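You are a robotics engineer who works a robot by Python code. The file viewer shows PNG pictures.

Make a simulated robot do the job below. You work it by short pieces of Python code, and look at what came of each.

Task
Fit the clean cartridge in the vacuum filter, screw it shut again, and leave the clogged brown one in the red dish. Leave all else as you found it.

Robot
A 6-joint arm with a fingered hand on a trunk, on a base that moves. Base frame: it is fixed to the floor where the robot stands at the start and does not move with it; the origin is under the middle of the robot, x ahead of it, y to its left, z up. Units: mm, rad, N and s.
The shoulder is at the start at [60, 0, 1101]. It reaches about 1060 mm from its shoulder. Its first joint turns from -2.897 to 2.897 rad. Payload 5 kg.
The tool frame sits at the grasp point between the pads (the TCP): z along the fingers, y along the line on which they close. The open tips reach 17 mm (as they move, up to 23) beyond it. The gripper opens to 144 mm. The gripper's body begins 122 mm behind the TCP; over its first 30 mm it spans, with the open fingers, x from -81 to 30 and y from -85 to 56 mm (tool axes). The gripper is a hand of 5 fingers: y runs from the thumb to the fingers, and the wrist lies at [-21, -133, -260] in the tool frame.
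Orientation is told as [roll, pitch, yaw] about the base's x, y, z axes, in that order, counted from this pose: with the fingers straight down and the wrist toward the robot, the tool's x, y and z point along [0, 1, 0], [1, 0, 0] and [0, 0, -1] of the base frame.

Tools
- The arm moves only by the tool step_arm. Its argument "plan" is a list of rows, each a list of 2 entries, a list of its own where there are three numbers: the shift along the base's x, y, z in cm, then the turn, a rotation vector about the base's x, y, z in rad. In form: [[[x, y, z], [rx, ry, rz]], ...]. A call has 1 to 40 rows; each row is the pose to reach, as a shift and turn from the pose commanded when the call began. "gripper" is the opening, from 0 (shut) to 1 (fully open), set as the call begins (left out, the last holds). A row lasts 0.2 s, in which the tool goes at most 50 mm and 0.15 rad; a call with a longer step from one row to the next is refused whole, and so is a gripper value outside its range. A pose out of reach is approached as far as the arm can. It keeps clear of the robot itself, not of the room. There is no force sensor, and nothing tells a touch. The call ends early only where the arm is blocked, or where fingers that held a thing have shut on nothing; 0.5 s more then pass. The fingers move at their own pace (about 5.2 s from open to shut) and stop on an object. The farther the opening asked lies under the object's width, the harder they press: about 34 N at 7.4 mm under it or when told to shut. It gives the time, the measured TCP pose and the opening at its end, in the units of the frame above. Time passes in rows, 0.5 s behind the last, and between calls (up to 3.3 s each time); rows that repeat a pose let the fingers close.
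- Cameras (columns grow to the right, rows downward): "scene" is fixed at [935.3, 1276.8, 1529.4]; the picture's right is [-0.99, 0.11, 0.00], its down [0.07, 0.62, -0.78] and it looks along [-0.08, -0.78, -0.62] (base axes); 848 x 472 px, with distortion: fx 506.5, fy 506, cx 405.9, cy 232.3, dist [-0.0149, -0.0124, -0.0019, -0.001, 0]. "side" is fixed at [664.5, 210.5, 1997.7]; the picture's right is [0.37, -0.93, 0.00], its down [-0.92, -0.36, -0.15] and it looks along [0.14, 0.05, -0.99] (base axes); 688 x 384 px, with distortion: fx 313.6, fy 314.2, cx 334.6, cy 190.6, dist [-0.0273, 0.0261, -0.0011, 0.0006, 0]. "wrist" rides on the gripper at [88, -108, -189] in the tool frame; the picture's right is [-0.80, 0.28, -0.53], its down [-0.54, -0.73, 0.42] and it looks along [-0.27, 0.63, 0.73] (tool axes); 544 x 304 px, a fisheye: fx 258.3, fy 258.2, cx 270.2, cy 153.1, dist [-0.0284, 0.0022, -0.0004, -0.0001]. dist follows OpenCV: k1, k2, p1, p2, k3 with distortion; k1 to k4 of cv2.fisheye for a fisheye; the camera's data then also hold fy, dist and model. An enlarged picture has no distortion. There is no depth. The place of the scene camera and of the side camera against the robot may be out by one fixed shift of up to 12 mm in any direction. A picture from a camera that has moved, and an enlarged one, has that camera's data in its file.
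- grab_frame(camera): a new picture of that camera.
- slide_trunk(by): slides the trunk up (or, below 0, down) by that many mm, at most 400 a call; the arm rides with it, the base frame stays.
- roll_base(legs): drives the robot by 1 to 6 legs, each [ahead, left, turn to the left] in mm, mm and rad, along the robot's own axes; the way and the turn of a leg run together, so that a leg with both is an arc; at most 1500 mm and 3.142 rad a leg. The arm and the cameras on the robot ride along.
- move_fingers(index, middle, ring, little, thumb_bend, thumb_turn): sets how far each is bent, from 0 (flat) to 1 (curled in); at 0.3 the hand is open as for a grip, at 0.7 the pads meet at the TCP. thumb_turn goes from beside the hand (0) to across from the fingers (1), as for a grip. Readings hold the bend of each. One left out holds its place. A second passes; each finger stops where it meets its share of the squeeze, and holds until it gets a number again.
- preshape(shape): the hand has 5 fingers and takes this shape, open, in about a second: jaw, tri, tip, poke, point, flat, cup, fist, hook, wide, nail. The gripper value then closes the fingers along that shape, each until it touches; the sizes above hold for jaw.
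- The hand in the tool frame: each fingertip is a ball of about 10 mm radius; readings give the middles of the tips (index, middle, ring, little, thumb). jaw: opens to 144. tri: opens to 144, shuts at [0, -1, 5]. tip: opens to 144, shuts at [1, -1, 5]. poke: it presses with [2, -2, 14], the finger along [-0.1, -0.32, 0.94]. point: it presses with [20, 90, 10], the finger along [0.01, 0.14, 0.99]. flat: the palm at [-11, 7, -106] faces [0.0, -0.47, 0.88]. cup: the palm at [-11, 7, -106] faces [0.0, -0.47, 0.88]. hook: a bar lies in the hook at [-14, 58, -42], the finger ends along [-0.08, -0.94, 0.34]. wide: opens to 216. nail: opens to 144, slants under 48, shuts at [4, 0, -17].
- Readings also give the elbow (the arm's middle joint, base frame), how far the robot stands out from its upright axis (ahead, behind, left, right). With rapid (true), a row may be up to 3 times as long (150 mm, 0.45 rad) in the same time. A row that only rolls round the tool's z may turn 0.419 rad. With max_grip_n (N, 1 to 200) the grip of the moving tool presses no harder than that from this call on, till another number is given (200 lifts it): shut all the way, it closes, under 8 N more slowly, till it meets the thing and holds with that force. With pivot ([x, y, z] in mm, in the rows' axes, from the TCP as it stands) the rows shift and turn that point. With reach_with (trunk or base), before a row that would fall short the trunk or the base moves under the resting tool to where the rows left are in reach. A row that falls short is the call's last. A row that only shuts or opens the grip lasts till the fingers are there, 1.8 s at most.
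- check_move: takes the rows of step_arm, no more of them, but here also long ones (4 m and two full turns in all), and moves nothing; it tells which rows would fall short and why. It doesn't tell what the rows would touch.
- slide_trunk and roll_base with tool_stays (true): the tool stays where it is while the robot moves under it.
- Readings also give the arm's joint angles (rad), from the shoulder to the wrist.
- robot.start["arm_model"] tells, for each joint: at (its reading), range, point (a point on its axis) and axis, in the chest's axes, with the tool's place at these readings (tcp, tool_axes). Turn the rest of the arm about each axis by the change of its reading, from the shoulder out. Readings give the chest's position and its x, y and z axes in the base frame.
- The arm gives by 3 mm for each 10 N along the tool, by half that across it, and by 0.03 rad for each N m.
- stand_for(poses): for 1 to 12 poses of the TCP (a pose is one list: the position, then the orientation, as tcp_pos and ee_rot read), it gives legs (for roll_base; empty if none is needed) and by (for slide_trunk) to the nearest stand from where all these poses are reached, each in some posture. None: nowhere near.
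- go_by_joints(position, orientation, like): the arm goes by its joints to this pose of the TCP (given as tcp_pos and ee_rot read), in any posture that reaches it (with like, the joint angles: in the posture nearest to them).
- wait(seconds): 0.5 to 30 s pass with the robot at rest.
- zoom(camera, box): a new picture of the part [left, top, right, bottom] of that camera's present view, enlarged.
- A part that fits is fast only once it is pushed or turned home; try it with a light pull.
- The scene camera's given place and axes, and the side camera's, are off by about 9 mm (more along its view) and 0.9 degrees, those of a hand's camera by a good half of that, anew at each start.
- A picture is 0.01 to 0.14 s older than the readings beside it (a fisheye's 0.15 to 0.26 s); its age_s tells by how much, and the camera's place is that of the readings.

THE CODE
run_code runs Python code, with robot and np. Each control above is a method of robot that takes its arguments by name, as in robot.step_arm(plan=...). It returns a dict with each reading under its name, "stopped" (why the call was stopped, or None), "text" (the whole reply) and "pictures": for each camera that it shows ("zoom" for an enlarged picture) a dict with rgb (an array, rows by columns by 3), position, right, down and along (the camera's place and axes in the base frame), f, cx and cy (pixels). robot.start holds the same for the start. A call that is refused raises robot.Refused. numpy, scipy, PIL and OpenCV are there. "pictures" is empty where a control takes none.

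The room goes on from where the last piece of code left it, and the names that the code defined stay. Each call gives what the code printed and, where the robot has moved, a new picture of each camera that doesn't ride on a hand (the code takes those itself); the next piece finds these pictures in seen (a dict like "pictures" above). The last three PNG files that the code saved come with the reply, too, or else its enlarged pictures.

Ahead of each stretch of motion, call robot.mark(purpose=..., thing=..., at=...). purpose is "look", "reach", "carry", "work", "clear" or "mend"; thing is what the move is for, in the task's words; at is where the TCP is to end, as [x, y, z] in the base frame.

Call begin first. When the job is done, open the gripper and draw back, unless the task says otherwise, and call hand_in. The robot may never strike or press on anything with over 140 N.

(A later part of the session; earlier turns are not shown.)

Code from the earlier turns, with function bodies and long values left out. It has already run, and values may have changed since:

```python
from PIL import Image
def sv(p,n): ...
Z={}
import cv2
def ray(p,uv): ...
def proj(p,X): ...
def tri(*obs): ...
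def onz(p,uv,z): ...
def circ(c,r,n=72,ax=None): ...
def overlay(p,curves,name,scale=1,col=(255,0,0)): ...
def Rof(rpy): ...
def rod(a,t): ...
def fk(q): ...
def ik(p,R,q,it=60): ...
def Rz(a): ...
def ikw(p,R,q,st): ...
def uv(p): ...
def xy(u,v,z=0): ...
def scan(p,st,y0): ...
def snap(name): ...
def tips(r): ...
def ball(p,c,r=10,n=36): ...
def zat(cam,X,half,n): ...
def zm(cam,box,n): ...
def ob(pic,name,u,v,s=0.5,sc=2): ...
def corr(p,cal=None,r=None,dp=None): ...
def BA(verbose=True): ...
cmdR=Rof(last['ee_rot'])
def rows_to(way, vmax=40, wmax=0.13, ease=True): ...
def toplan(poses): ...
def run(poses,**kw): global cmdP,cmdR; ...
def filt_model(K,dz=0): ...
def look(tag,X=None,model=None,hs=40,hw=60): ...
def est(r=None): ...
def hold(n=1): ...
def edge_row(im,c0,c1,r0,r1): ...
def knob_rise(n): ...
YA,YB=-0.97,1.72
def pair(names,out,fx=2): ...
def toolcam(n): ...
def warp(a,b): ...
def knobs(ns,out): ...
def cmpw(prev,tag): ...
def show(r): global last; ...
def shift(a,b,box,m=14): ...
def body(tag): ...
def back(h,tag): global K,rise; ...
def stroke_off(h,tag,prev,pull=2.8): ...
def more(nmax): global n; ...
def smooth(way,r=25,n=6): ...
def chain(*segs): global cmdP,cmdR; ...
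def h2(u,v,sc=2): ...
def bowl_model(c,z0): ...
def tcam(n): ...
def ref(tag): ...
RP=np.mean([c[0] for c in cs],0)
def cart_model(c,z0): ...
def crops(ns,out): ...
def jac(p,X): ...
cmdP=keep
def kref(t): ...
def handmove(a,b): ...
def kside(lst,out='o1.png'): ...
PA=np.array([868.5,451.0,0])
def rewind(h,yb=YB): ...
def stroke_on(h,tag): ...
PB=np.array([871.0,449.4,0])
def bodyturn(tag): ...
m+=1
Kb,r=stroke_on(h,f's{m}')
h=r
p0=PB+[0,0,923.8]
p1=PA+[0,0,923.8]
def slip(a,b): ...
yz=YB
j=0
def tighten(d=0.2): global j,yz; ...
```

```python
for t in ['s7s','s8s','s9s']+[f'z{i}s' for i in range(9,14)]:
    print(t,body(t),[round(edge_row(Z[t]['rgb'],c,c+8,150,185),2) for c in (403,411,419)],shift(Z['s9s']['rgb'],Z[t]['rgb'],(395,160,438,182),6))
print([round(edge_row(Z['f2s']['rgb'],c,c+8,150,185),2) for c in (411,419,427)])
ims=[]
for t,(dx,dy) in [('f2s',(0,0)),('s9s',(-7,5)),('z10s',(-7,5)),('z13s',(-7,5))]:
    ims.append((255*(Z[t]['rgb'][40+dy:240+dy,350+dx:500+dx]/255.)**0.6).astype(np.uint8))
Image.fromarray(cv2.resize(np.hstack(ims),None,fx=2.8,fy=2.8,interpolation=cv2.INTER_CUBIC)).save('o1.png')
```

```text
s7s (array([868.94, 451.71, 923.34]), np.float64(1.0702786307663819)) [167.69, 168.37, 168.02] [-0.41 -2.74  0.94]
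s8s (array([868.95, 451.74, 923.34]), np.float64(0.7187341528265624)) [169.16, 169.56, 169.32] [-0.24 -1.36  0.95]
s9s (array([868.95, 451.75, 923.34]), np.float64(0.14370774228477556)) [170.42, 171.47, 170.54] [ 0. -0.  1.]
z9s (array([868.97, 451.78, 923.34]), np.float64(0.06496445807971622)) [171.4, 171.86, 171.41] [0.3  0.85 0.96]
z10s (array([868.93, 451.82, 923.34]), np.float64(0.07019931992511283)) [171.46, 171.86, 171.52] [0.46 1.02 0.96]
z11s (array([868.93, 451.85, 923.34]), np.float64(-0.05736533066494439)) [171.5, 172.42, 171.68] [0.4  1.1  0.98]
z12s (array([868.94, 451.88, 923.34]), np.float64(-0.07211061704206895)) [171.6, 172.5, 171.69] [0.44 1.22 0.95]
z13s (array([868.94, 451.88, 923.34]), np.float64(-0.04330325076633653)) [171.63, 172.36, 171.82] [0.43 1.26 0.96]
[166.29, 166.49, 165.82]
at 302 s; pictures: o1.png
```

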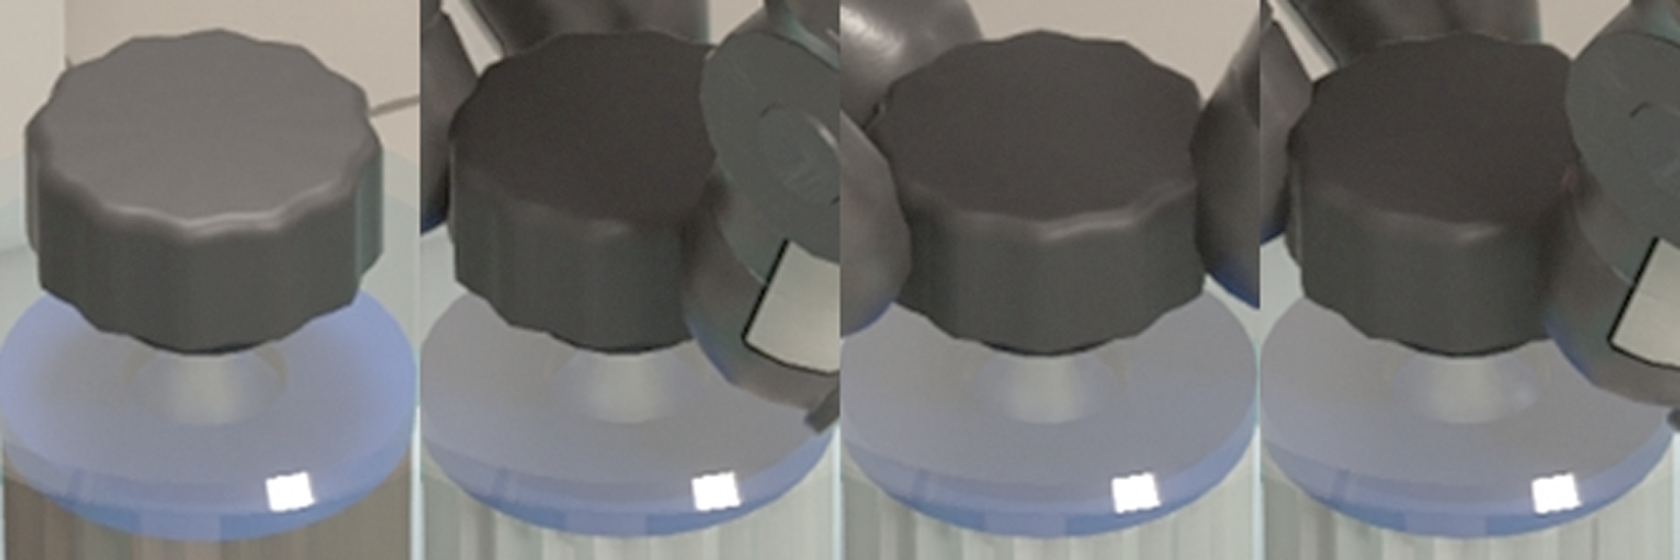

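```python
yz=yz+2.09;rewind(0.0,yz)
run(hold(2),gripper=0.0,max_grip_n=25);j=20;kref('z20');b0=bodyturn('z20s')[0]
while yz>YA+0.2:
    bt,sl=tighten()
    if abs(bt[0]-b0)>0.6 or bt[1]<0.6 or abs(sl[0])>3.5 or last['ee_rot'][2]-yz>0.015 or last['stopped']: break
pair([f'z{max(20,j-2)}w2',f'z{j-1}w2',f'z{j}w2'],'o1.png',1);pair([f'z{j}s'],'o2.png',1.5)
```

```text
{'stopped': None, 'time': 305.7, 'tcp_pos': [871.8, 450.3, 924.1], 'ee_rot': [0.0, -0.002, 1.213], 'gripper_width': 37.5} [[11.9, 29.4, 6.1], [-13.2, 29.4, 5.4], [0.2, -29.9, 3.5]] 987.1
cmd [870.53 449.7  923.6 ]
{'stopped': None, 'time': 307.4, 'tcp_pos': [872.3, 449.8, 923.7], 'ee_rot': [0.001, -0.001, 1.21], 'gripper_width': 21.6} [[13.9, 19.6, 4.7], [-12.2, 18.6, 5.0], [-0.9, -22.7, 3.5]] 987.1
cmd [870.53 449.7  923.6 ]
{'stopped': None, 'time': 308.2, 'tcp_pos': [871.1, 452.2, 922.8], 'ee_rot': [0.003, -0.002, 1.016], 'gripper_width': 20.8} [[13.2, 17.9, 5.0], [-12.2, 19.6, 6.3], [-4.2, -22.9, 4.1]] 987.1
cmd [870.34 449.82 921.6 ]
>>> 21 1.01 yaw lag 0.006 body (-0.14, 0.95) slip (1.3, array([  0.93, -19.94,   0.4 ]), array([ 13.93, -26.04,   0.5 ]))
{'stopped': None, 'time': 309.1, 'tcp_pos': [871.3, 451.8, 922.7], 'ee_rot': [0.001, -0.006, 0.813], 'gripper_width': 20.8} [[13.2, 17.9, 5.0], [-12.2, 19.6, 6.3], [-2.4, -22.6, 3.8]] 987.1
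cmd [870.15 449.94 921.6 ]
>>> 22 0.81 yaw lag 0.003 body (-0.14, 0.95) slip (1.3, array([1.1 , 0.67, 0.82]), array([ 1.08, -5.49,  0.87]))
{'stopped': None, 'time': 309.9, 'tcp_pos': [871.3, 451.9, 922.7], 'ee_rot': [-0.004, -0.002, 0.623], 'gripper_width': 20.8} [[12.5, 18.9, 5.0], [-12.2, 19.6, 6.3], [-3.1, -23.6, 3.8]] 987.1
cmd [869.97 450.06 921.6 ]
>>> 23 0.61 yaw lag 0.013 body (-0.15, 0.95) slip (-0.2, array([-2.78, -1.03,  0.98]), array([-2.8 , -0.26,  0.98]))
{'stopped': None, 'time': 310.7, 'tcp_pos': [871.2, 451.7, 922.6], 'ee_rot': [0.004, -0.002, 0.425], 'gripper_width': 20.7} [[12.4, 18.8, 5.2], [-13.6, 18.1, 4.7], [-3.2, -23.1, 4.0]] 987.1
cmd [869.78 450.18 921.6 ]
>>> 24 0.41 yaw lag 0.015 body (-0.17, 0.95) slip (1.1, array([4.25, 4.13, 0.87]), array([ 4.8 , -1.02,  0.86]))
{'stopped': None, 'time': 311.6, 'tcp_pos': [871.1, 448.5, 921.8], 'ee_rot': [-0.003, 0.004, 0.224], 'gripper_width': 20.0} [[12.7, 19.8, 5.8], [-12.8, 15.5, 4.1], [-2.3, -23.4, 3.7]] 987.1
cmd [869.6 450.3 921.6]
>>> 25 0.21 yaw lag 0.014 body (-2.69, 0.6) slip (4.3, array([-24.06,  -2.8 ,   0.6 ]), array([-19.92, -22.52,   0.63]))
at 312 s; pictures: scene, side, o1.png, o2.png
```

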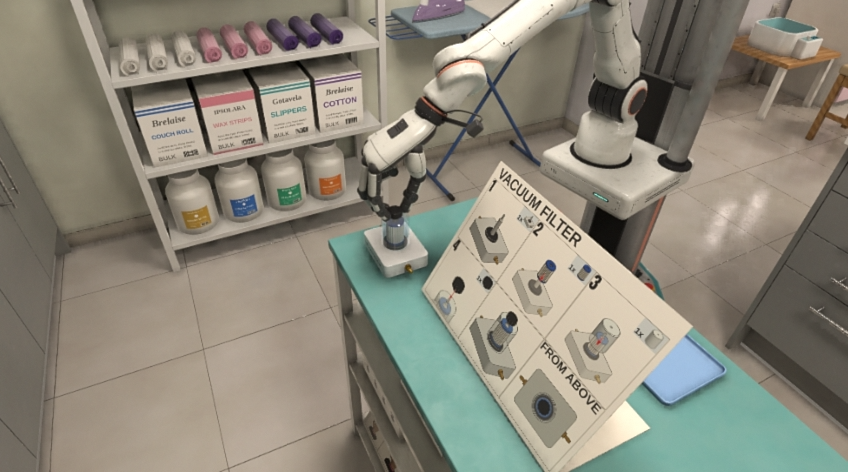

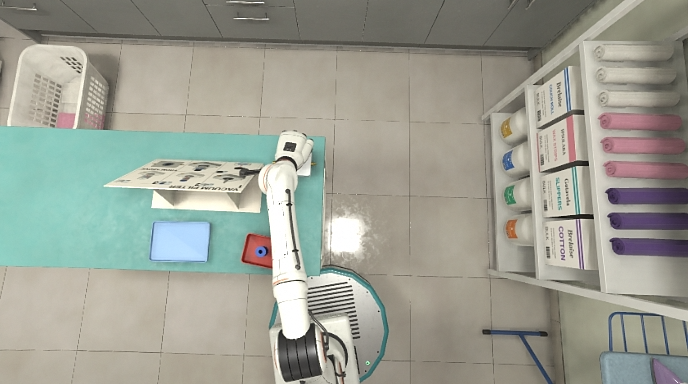

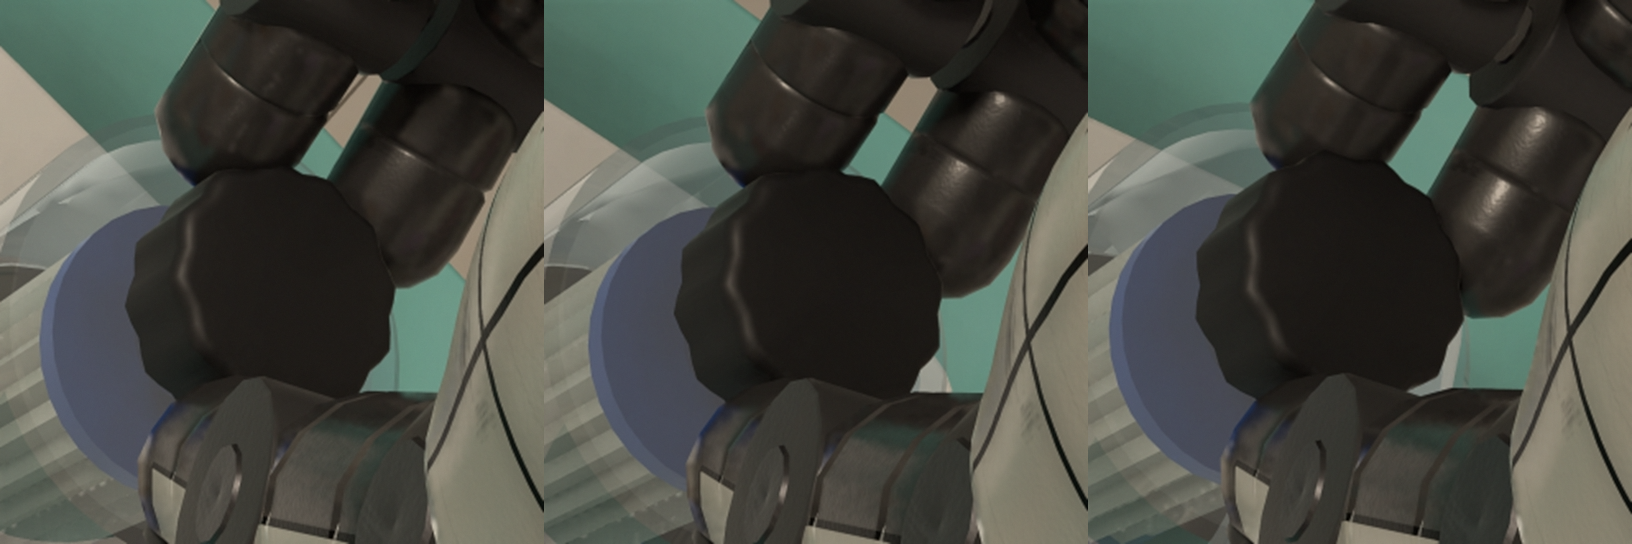

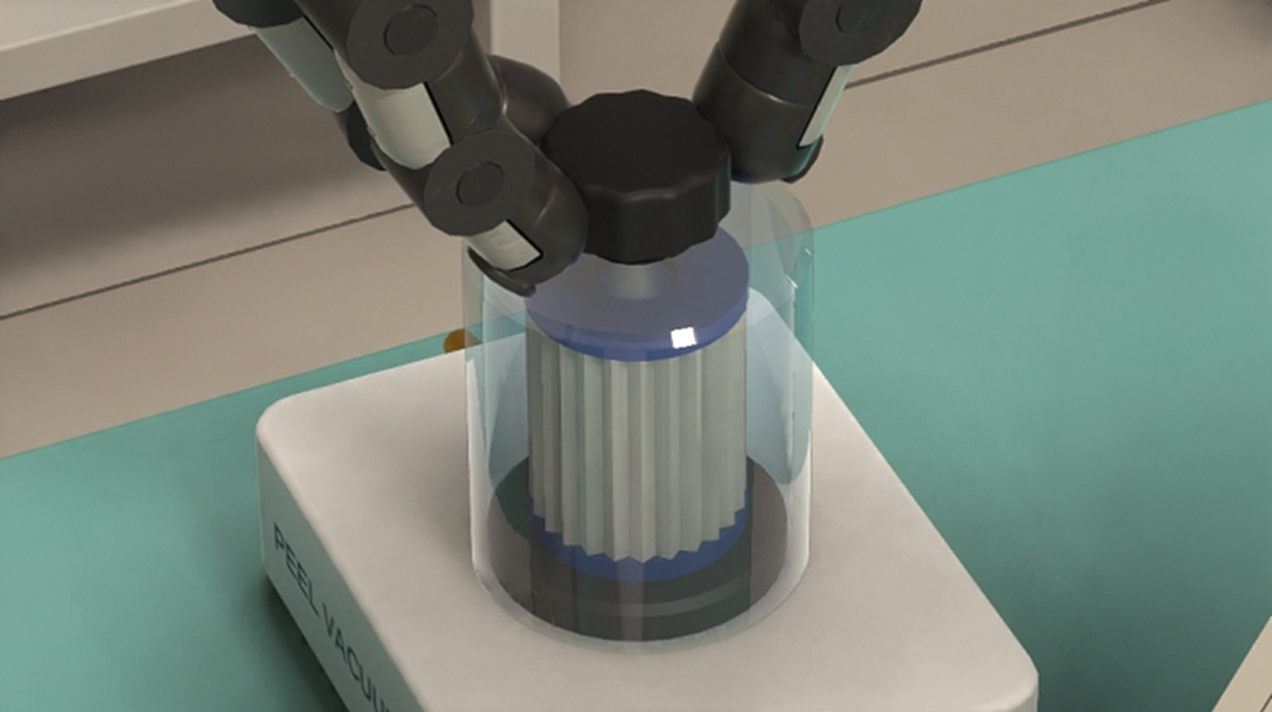

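```python
E=xy(770,-60,1050)
robot.mark(purpose='clear',thing='knob of the vacuum filter',at=list(E))
run([(cmdP+[0,0,1.5],Rof([0,0,yz+0.015]))]*5,gripper=0.34)
rows=[(cmdP+[0,0,z],cmdR) for z in (5,16)];keep=cmdP.copy();cmdP=rows[-1][0].copy()
rows+=chain(([(cmdP+[0,0,65],yz+0.03),(E,0.54)],dict(r=[30],vmax=35)));cmdP=keep
run(rows,gripper=1.0)
zm('scene',[370,198,420,256],'fin_k');print(body('fin_k'),bodyturn('fin_k'));crops(['f2s','fin_k'],'o1.png')
zm('side',[90,120,345,285],'fin_t');zm('scene',[410,150,710,472],'fin_b')
Image.fromarray(cv2.resize(np.vstack([Z['table_t']['rgb'],Z['fin_t']['rgb']]),None,fx=1.5,fy=1.5,interpolation=cv2.INTER_CUBIC)).save('o2.png')
print('board',shift(Z['board_s']['rgb'],Z['fin_b']['rgb'],(300,60,520,330)),'tray',shift(Z['table_t']['rgb'],Z['fin_t']['rgb'],(260,225,335,335)),'dish',shift(Z['table_t']['rgb'],Z['fin_t']['rgb'],(392,252,505,350)))
zat('wrist',RP+[0,0,830],45,'fin_w');pair(['fin_w'],'o3.png',1.3)
```

```text
{'stopped': None, 'time': 313.3, 'tcp_pos': [870.2, 450.6, 923.1], 'ee_rot': [-0.005, 0.006, 0.224], 'gripper_width': 49.0} [[12.7, 34.8, 5.9], [-12.0, 35.8, 5.6], [0.3, -35.8, 4.2]] 988.5
cmd [869.6 450.3 923.1]
{'stopped': None, 'time': 316.9, 'tcp_pos': [746.9, 204.1, 1050.1], 'ee_rot': [0.0, -0.002, 0.536], 'gripper_width': 137.2} [[12.7, 81.3, 5.8], [-12.3, 82.1, 6.0], [-0.2, -81.6, 3.5]] 987.3
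cmd [ 745.18  203.01 1050.  ]
(array([867.18, 453.68, 923.34]), np.float64(0.012726785902525989)) (-2.97, 0.55)
board [ 0.02 -0.04  0.87] tray [-0.02 -0.    1.  ] dish [0.01 0.01 0.67]
at 321 s; pictures: scene, side, o1.png, o2.png, o3.png
```

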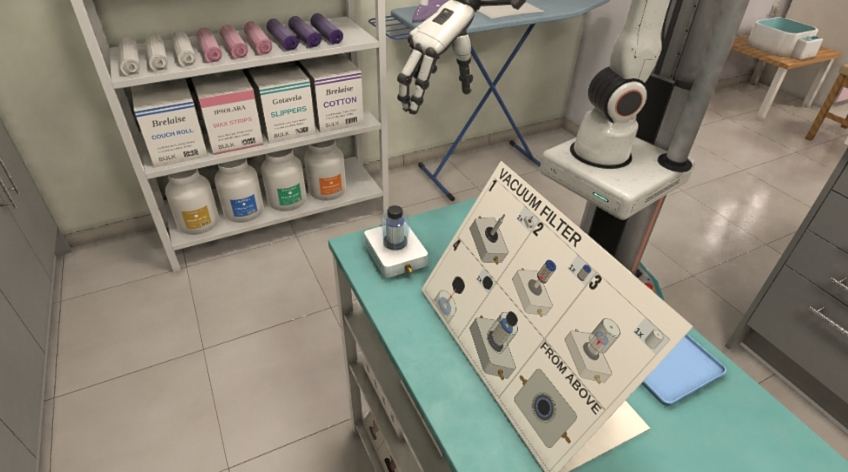

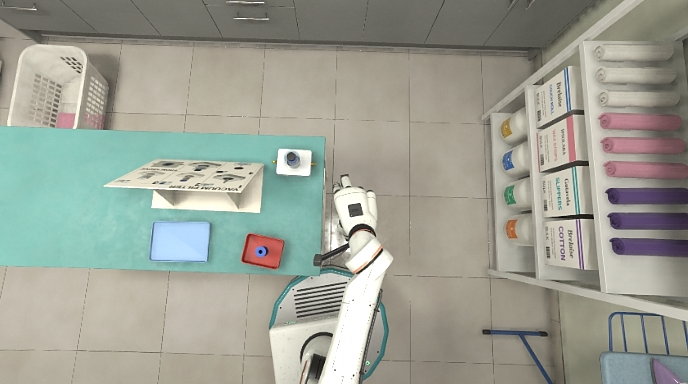

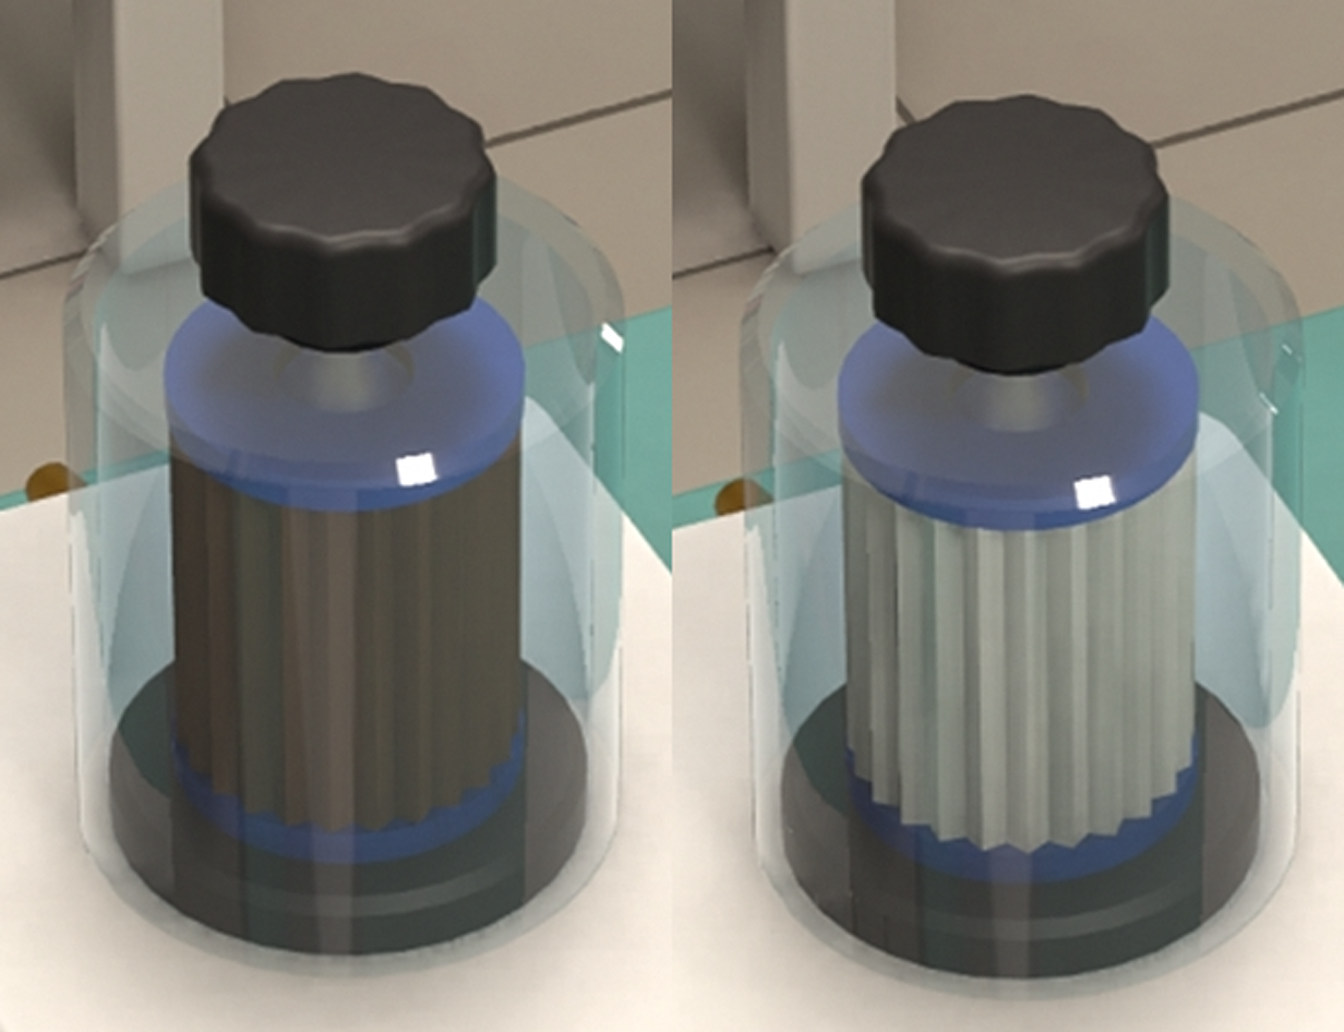

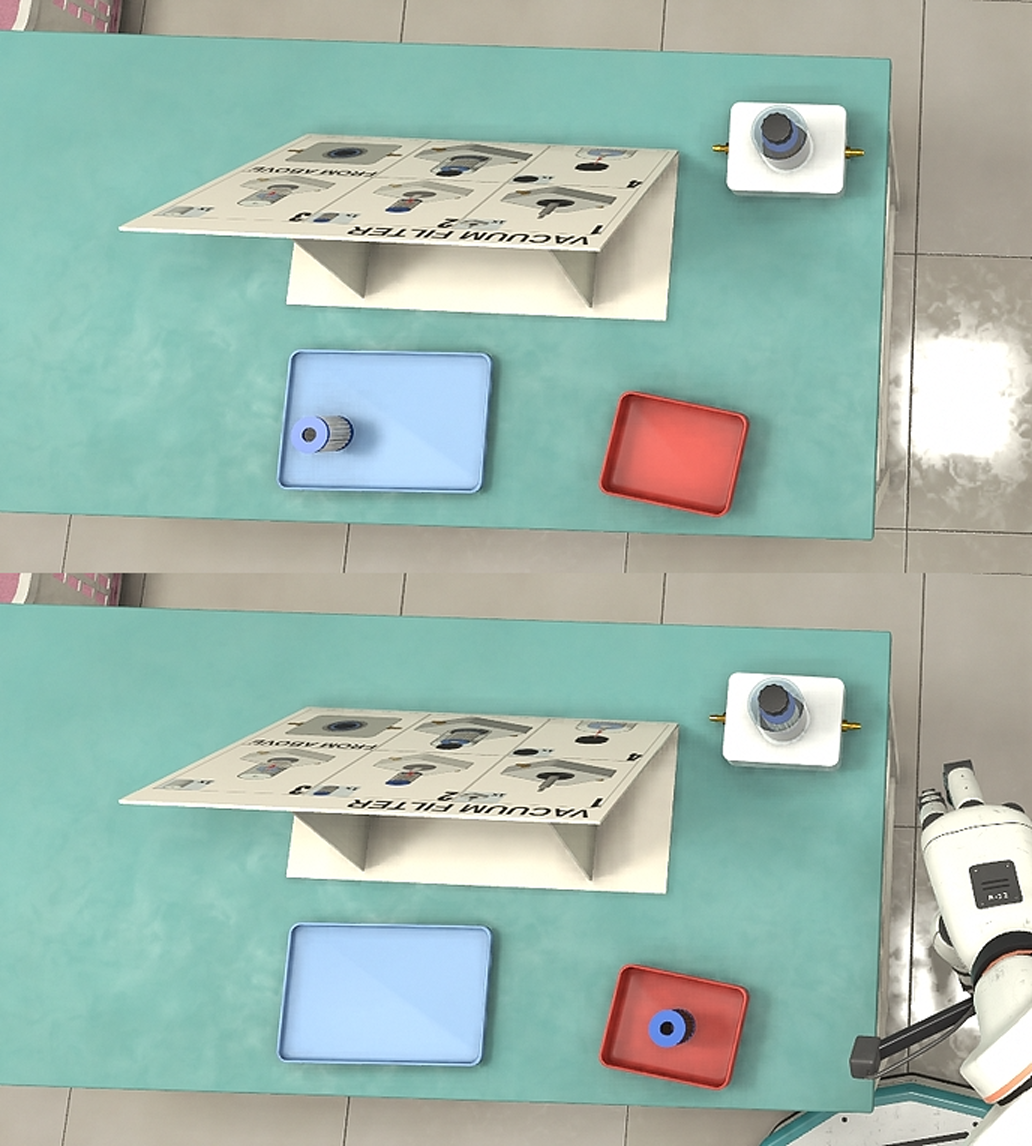

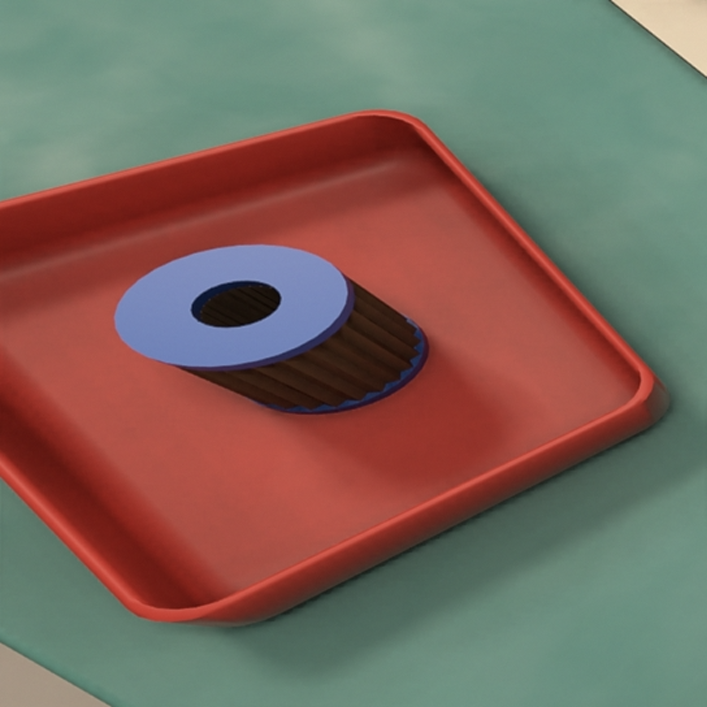

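Request:
hand_in()

```text
Handed in.
```

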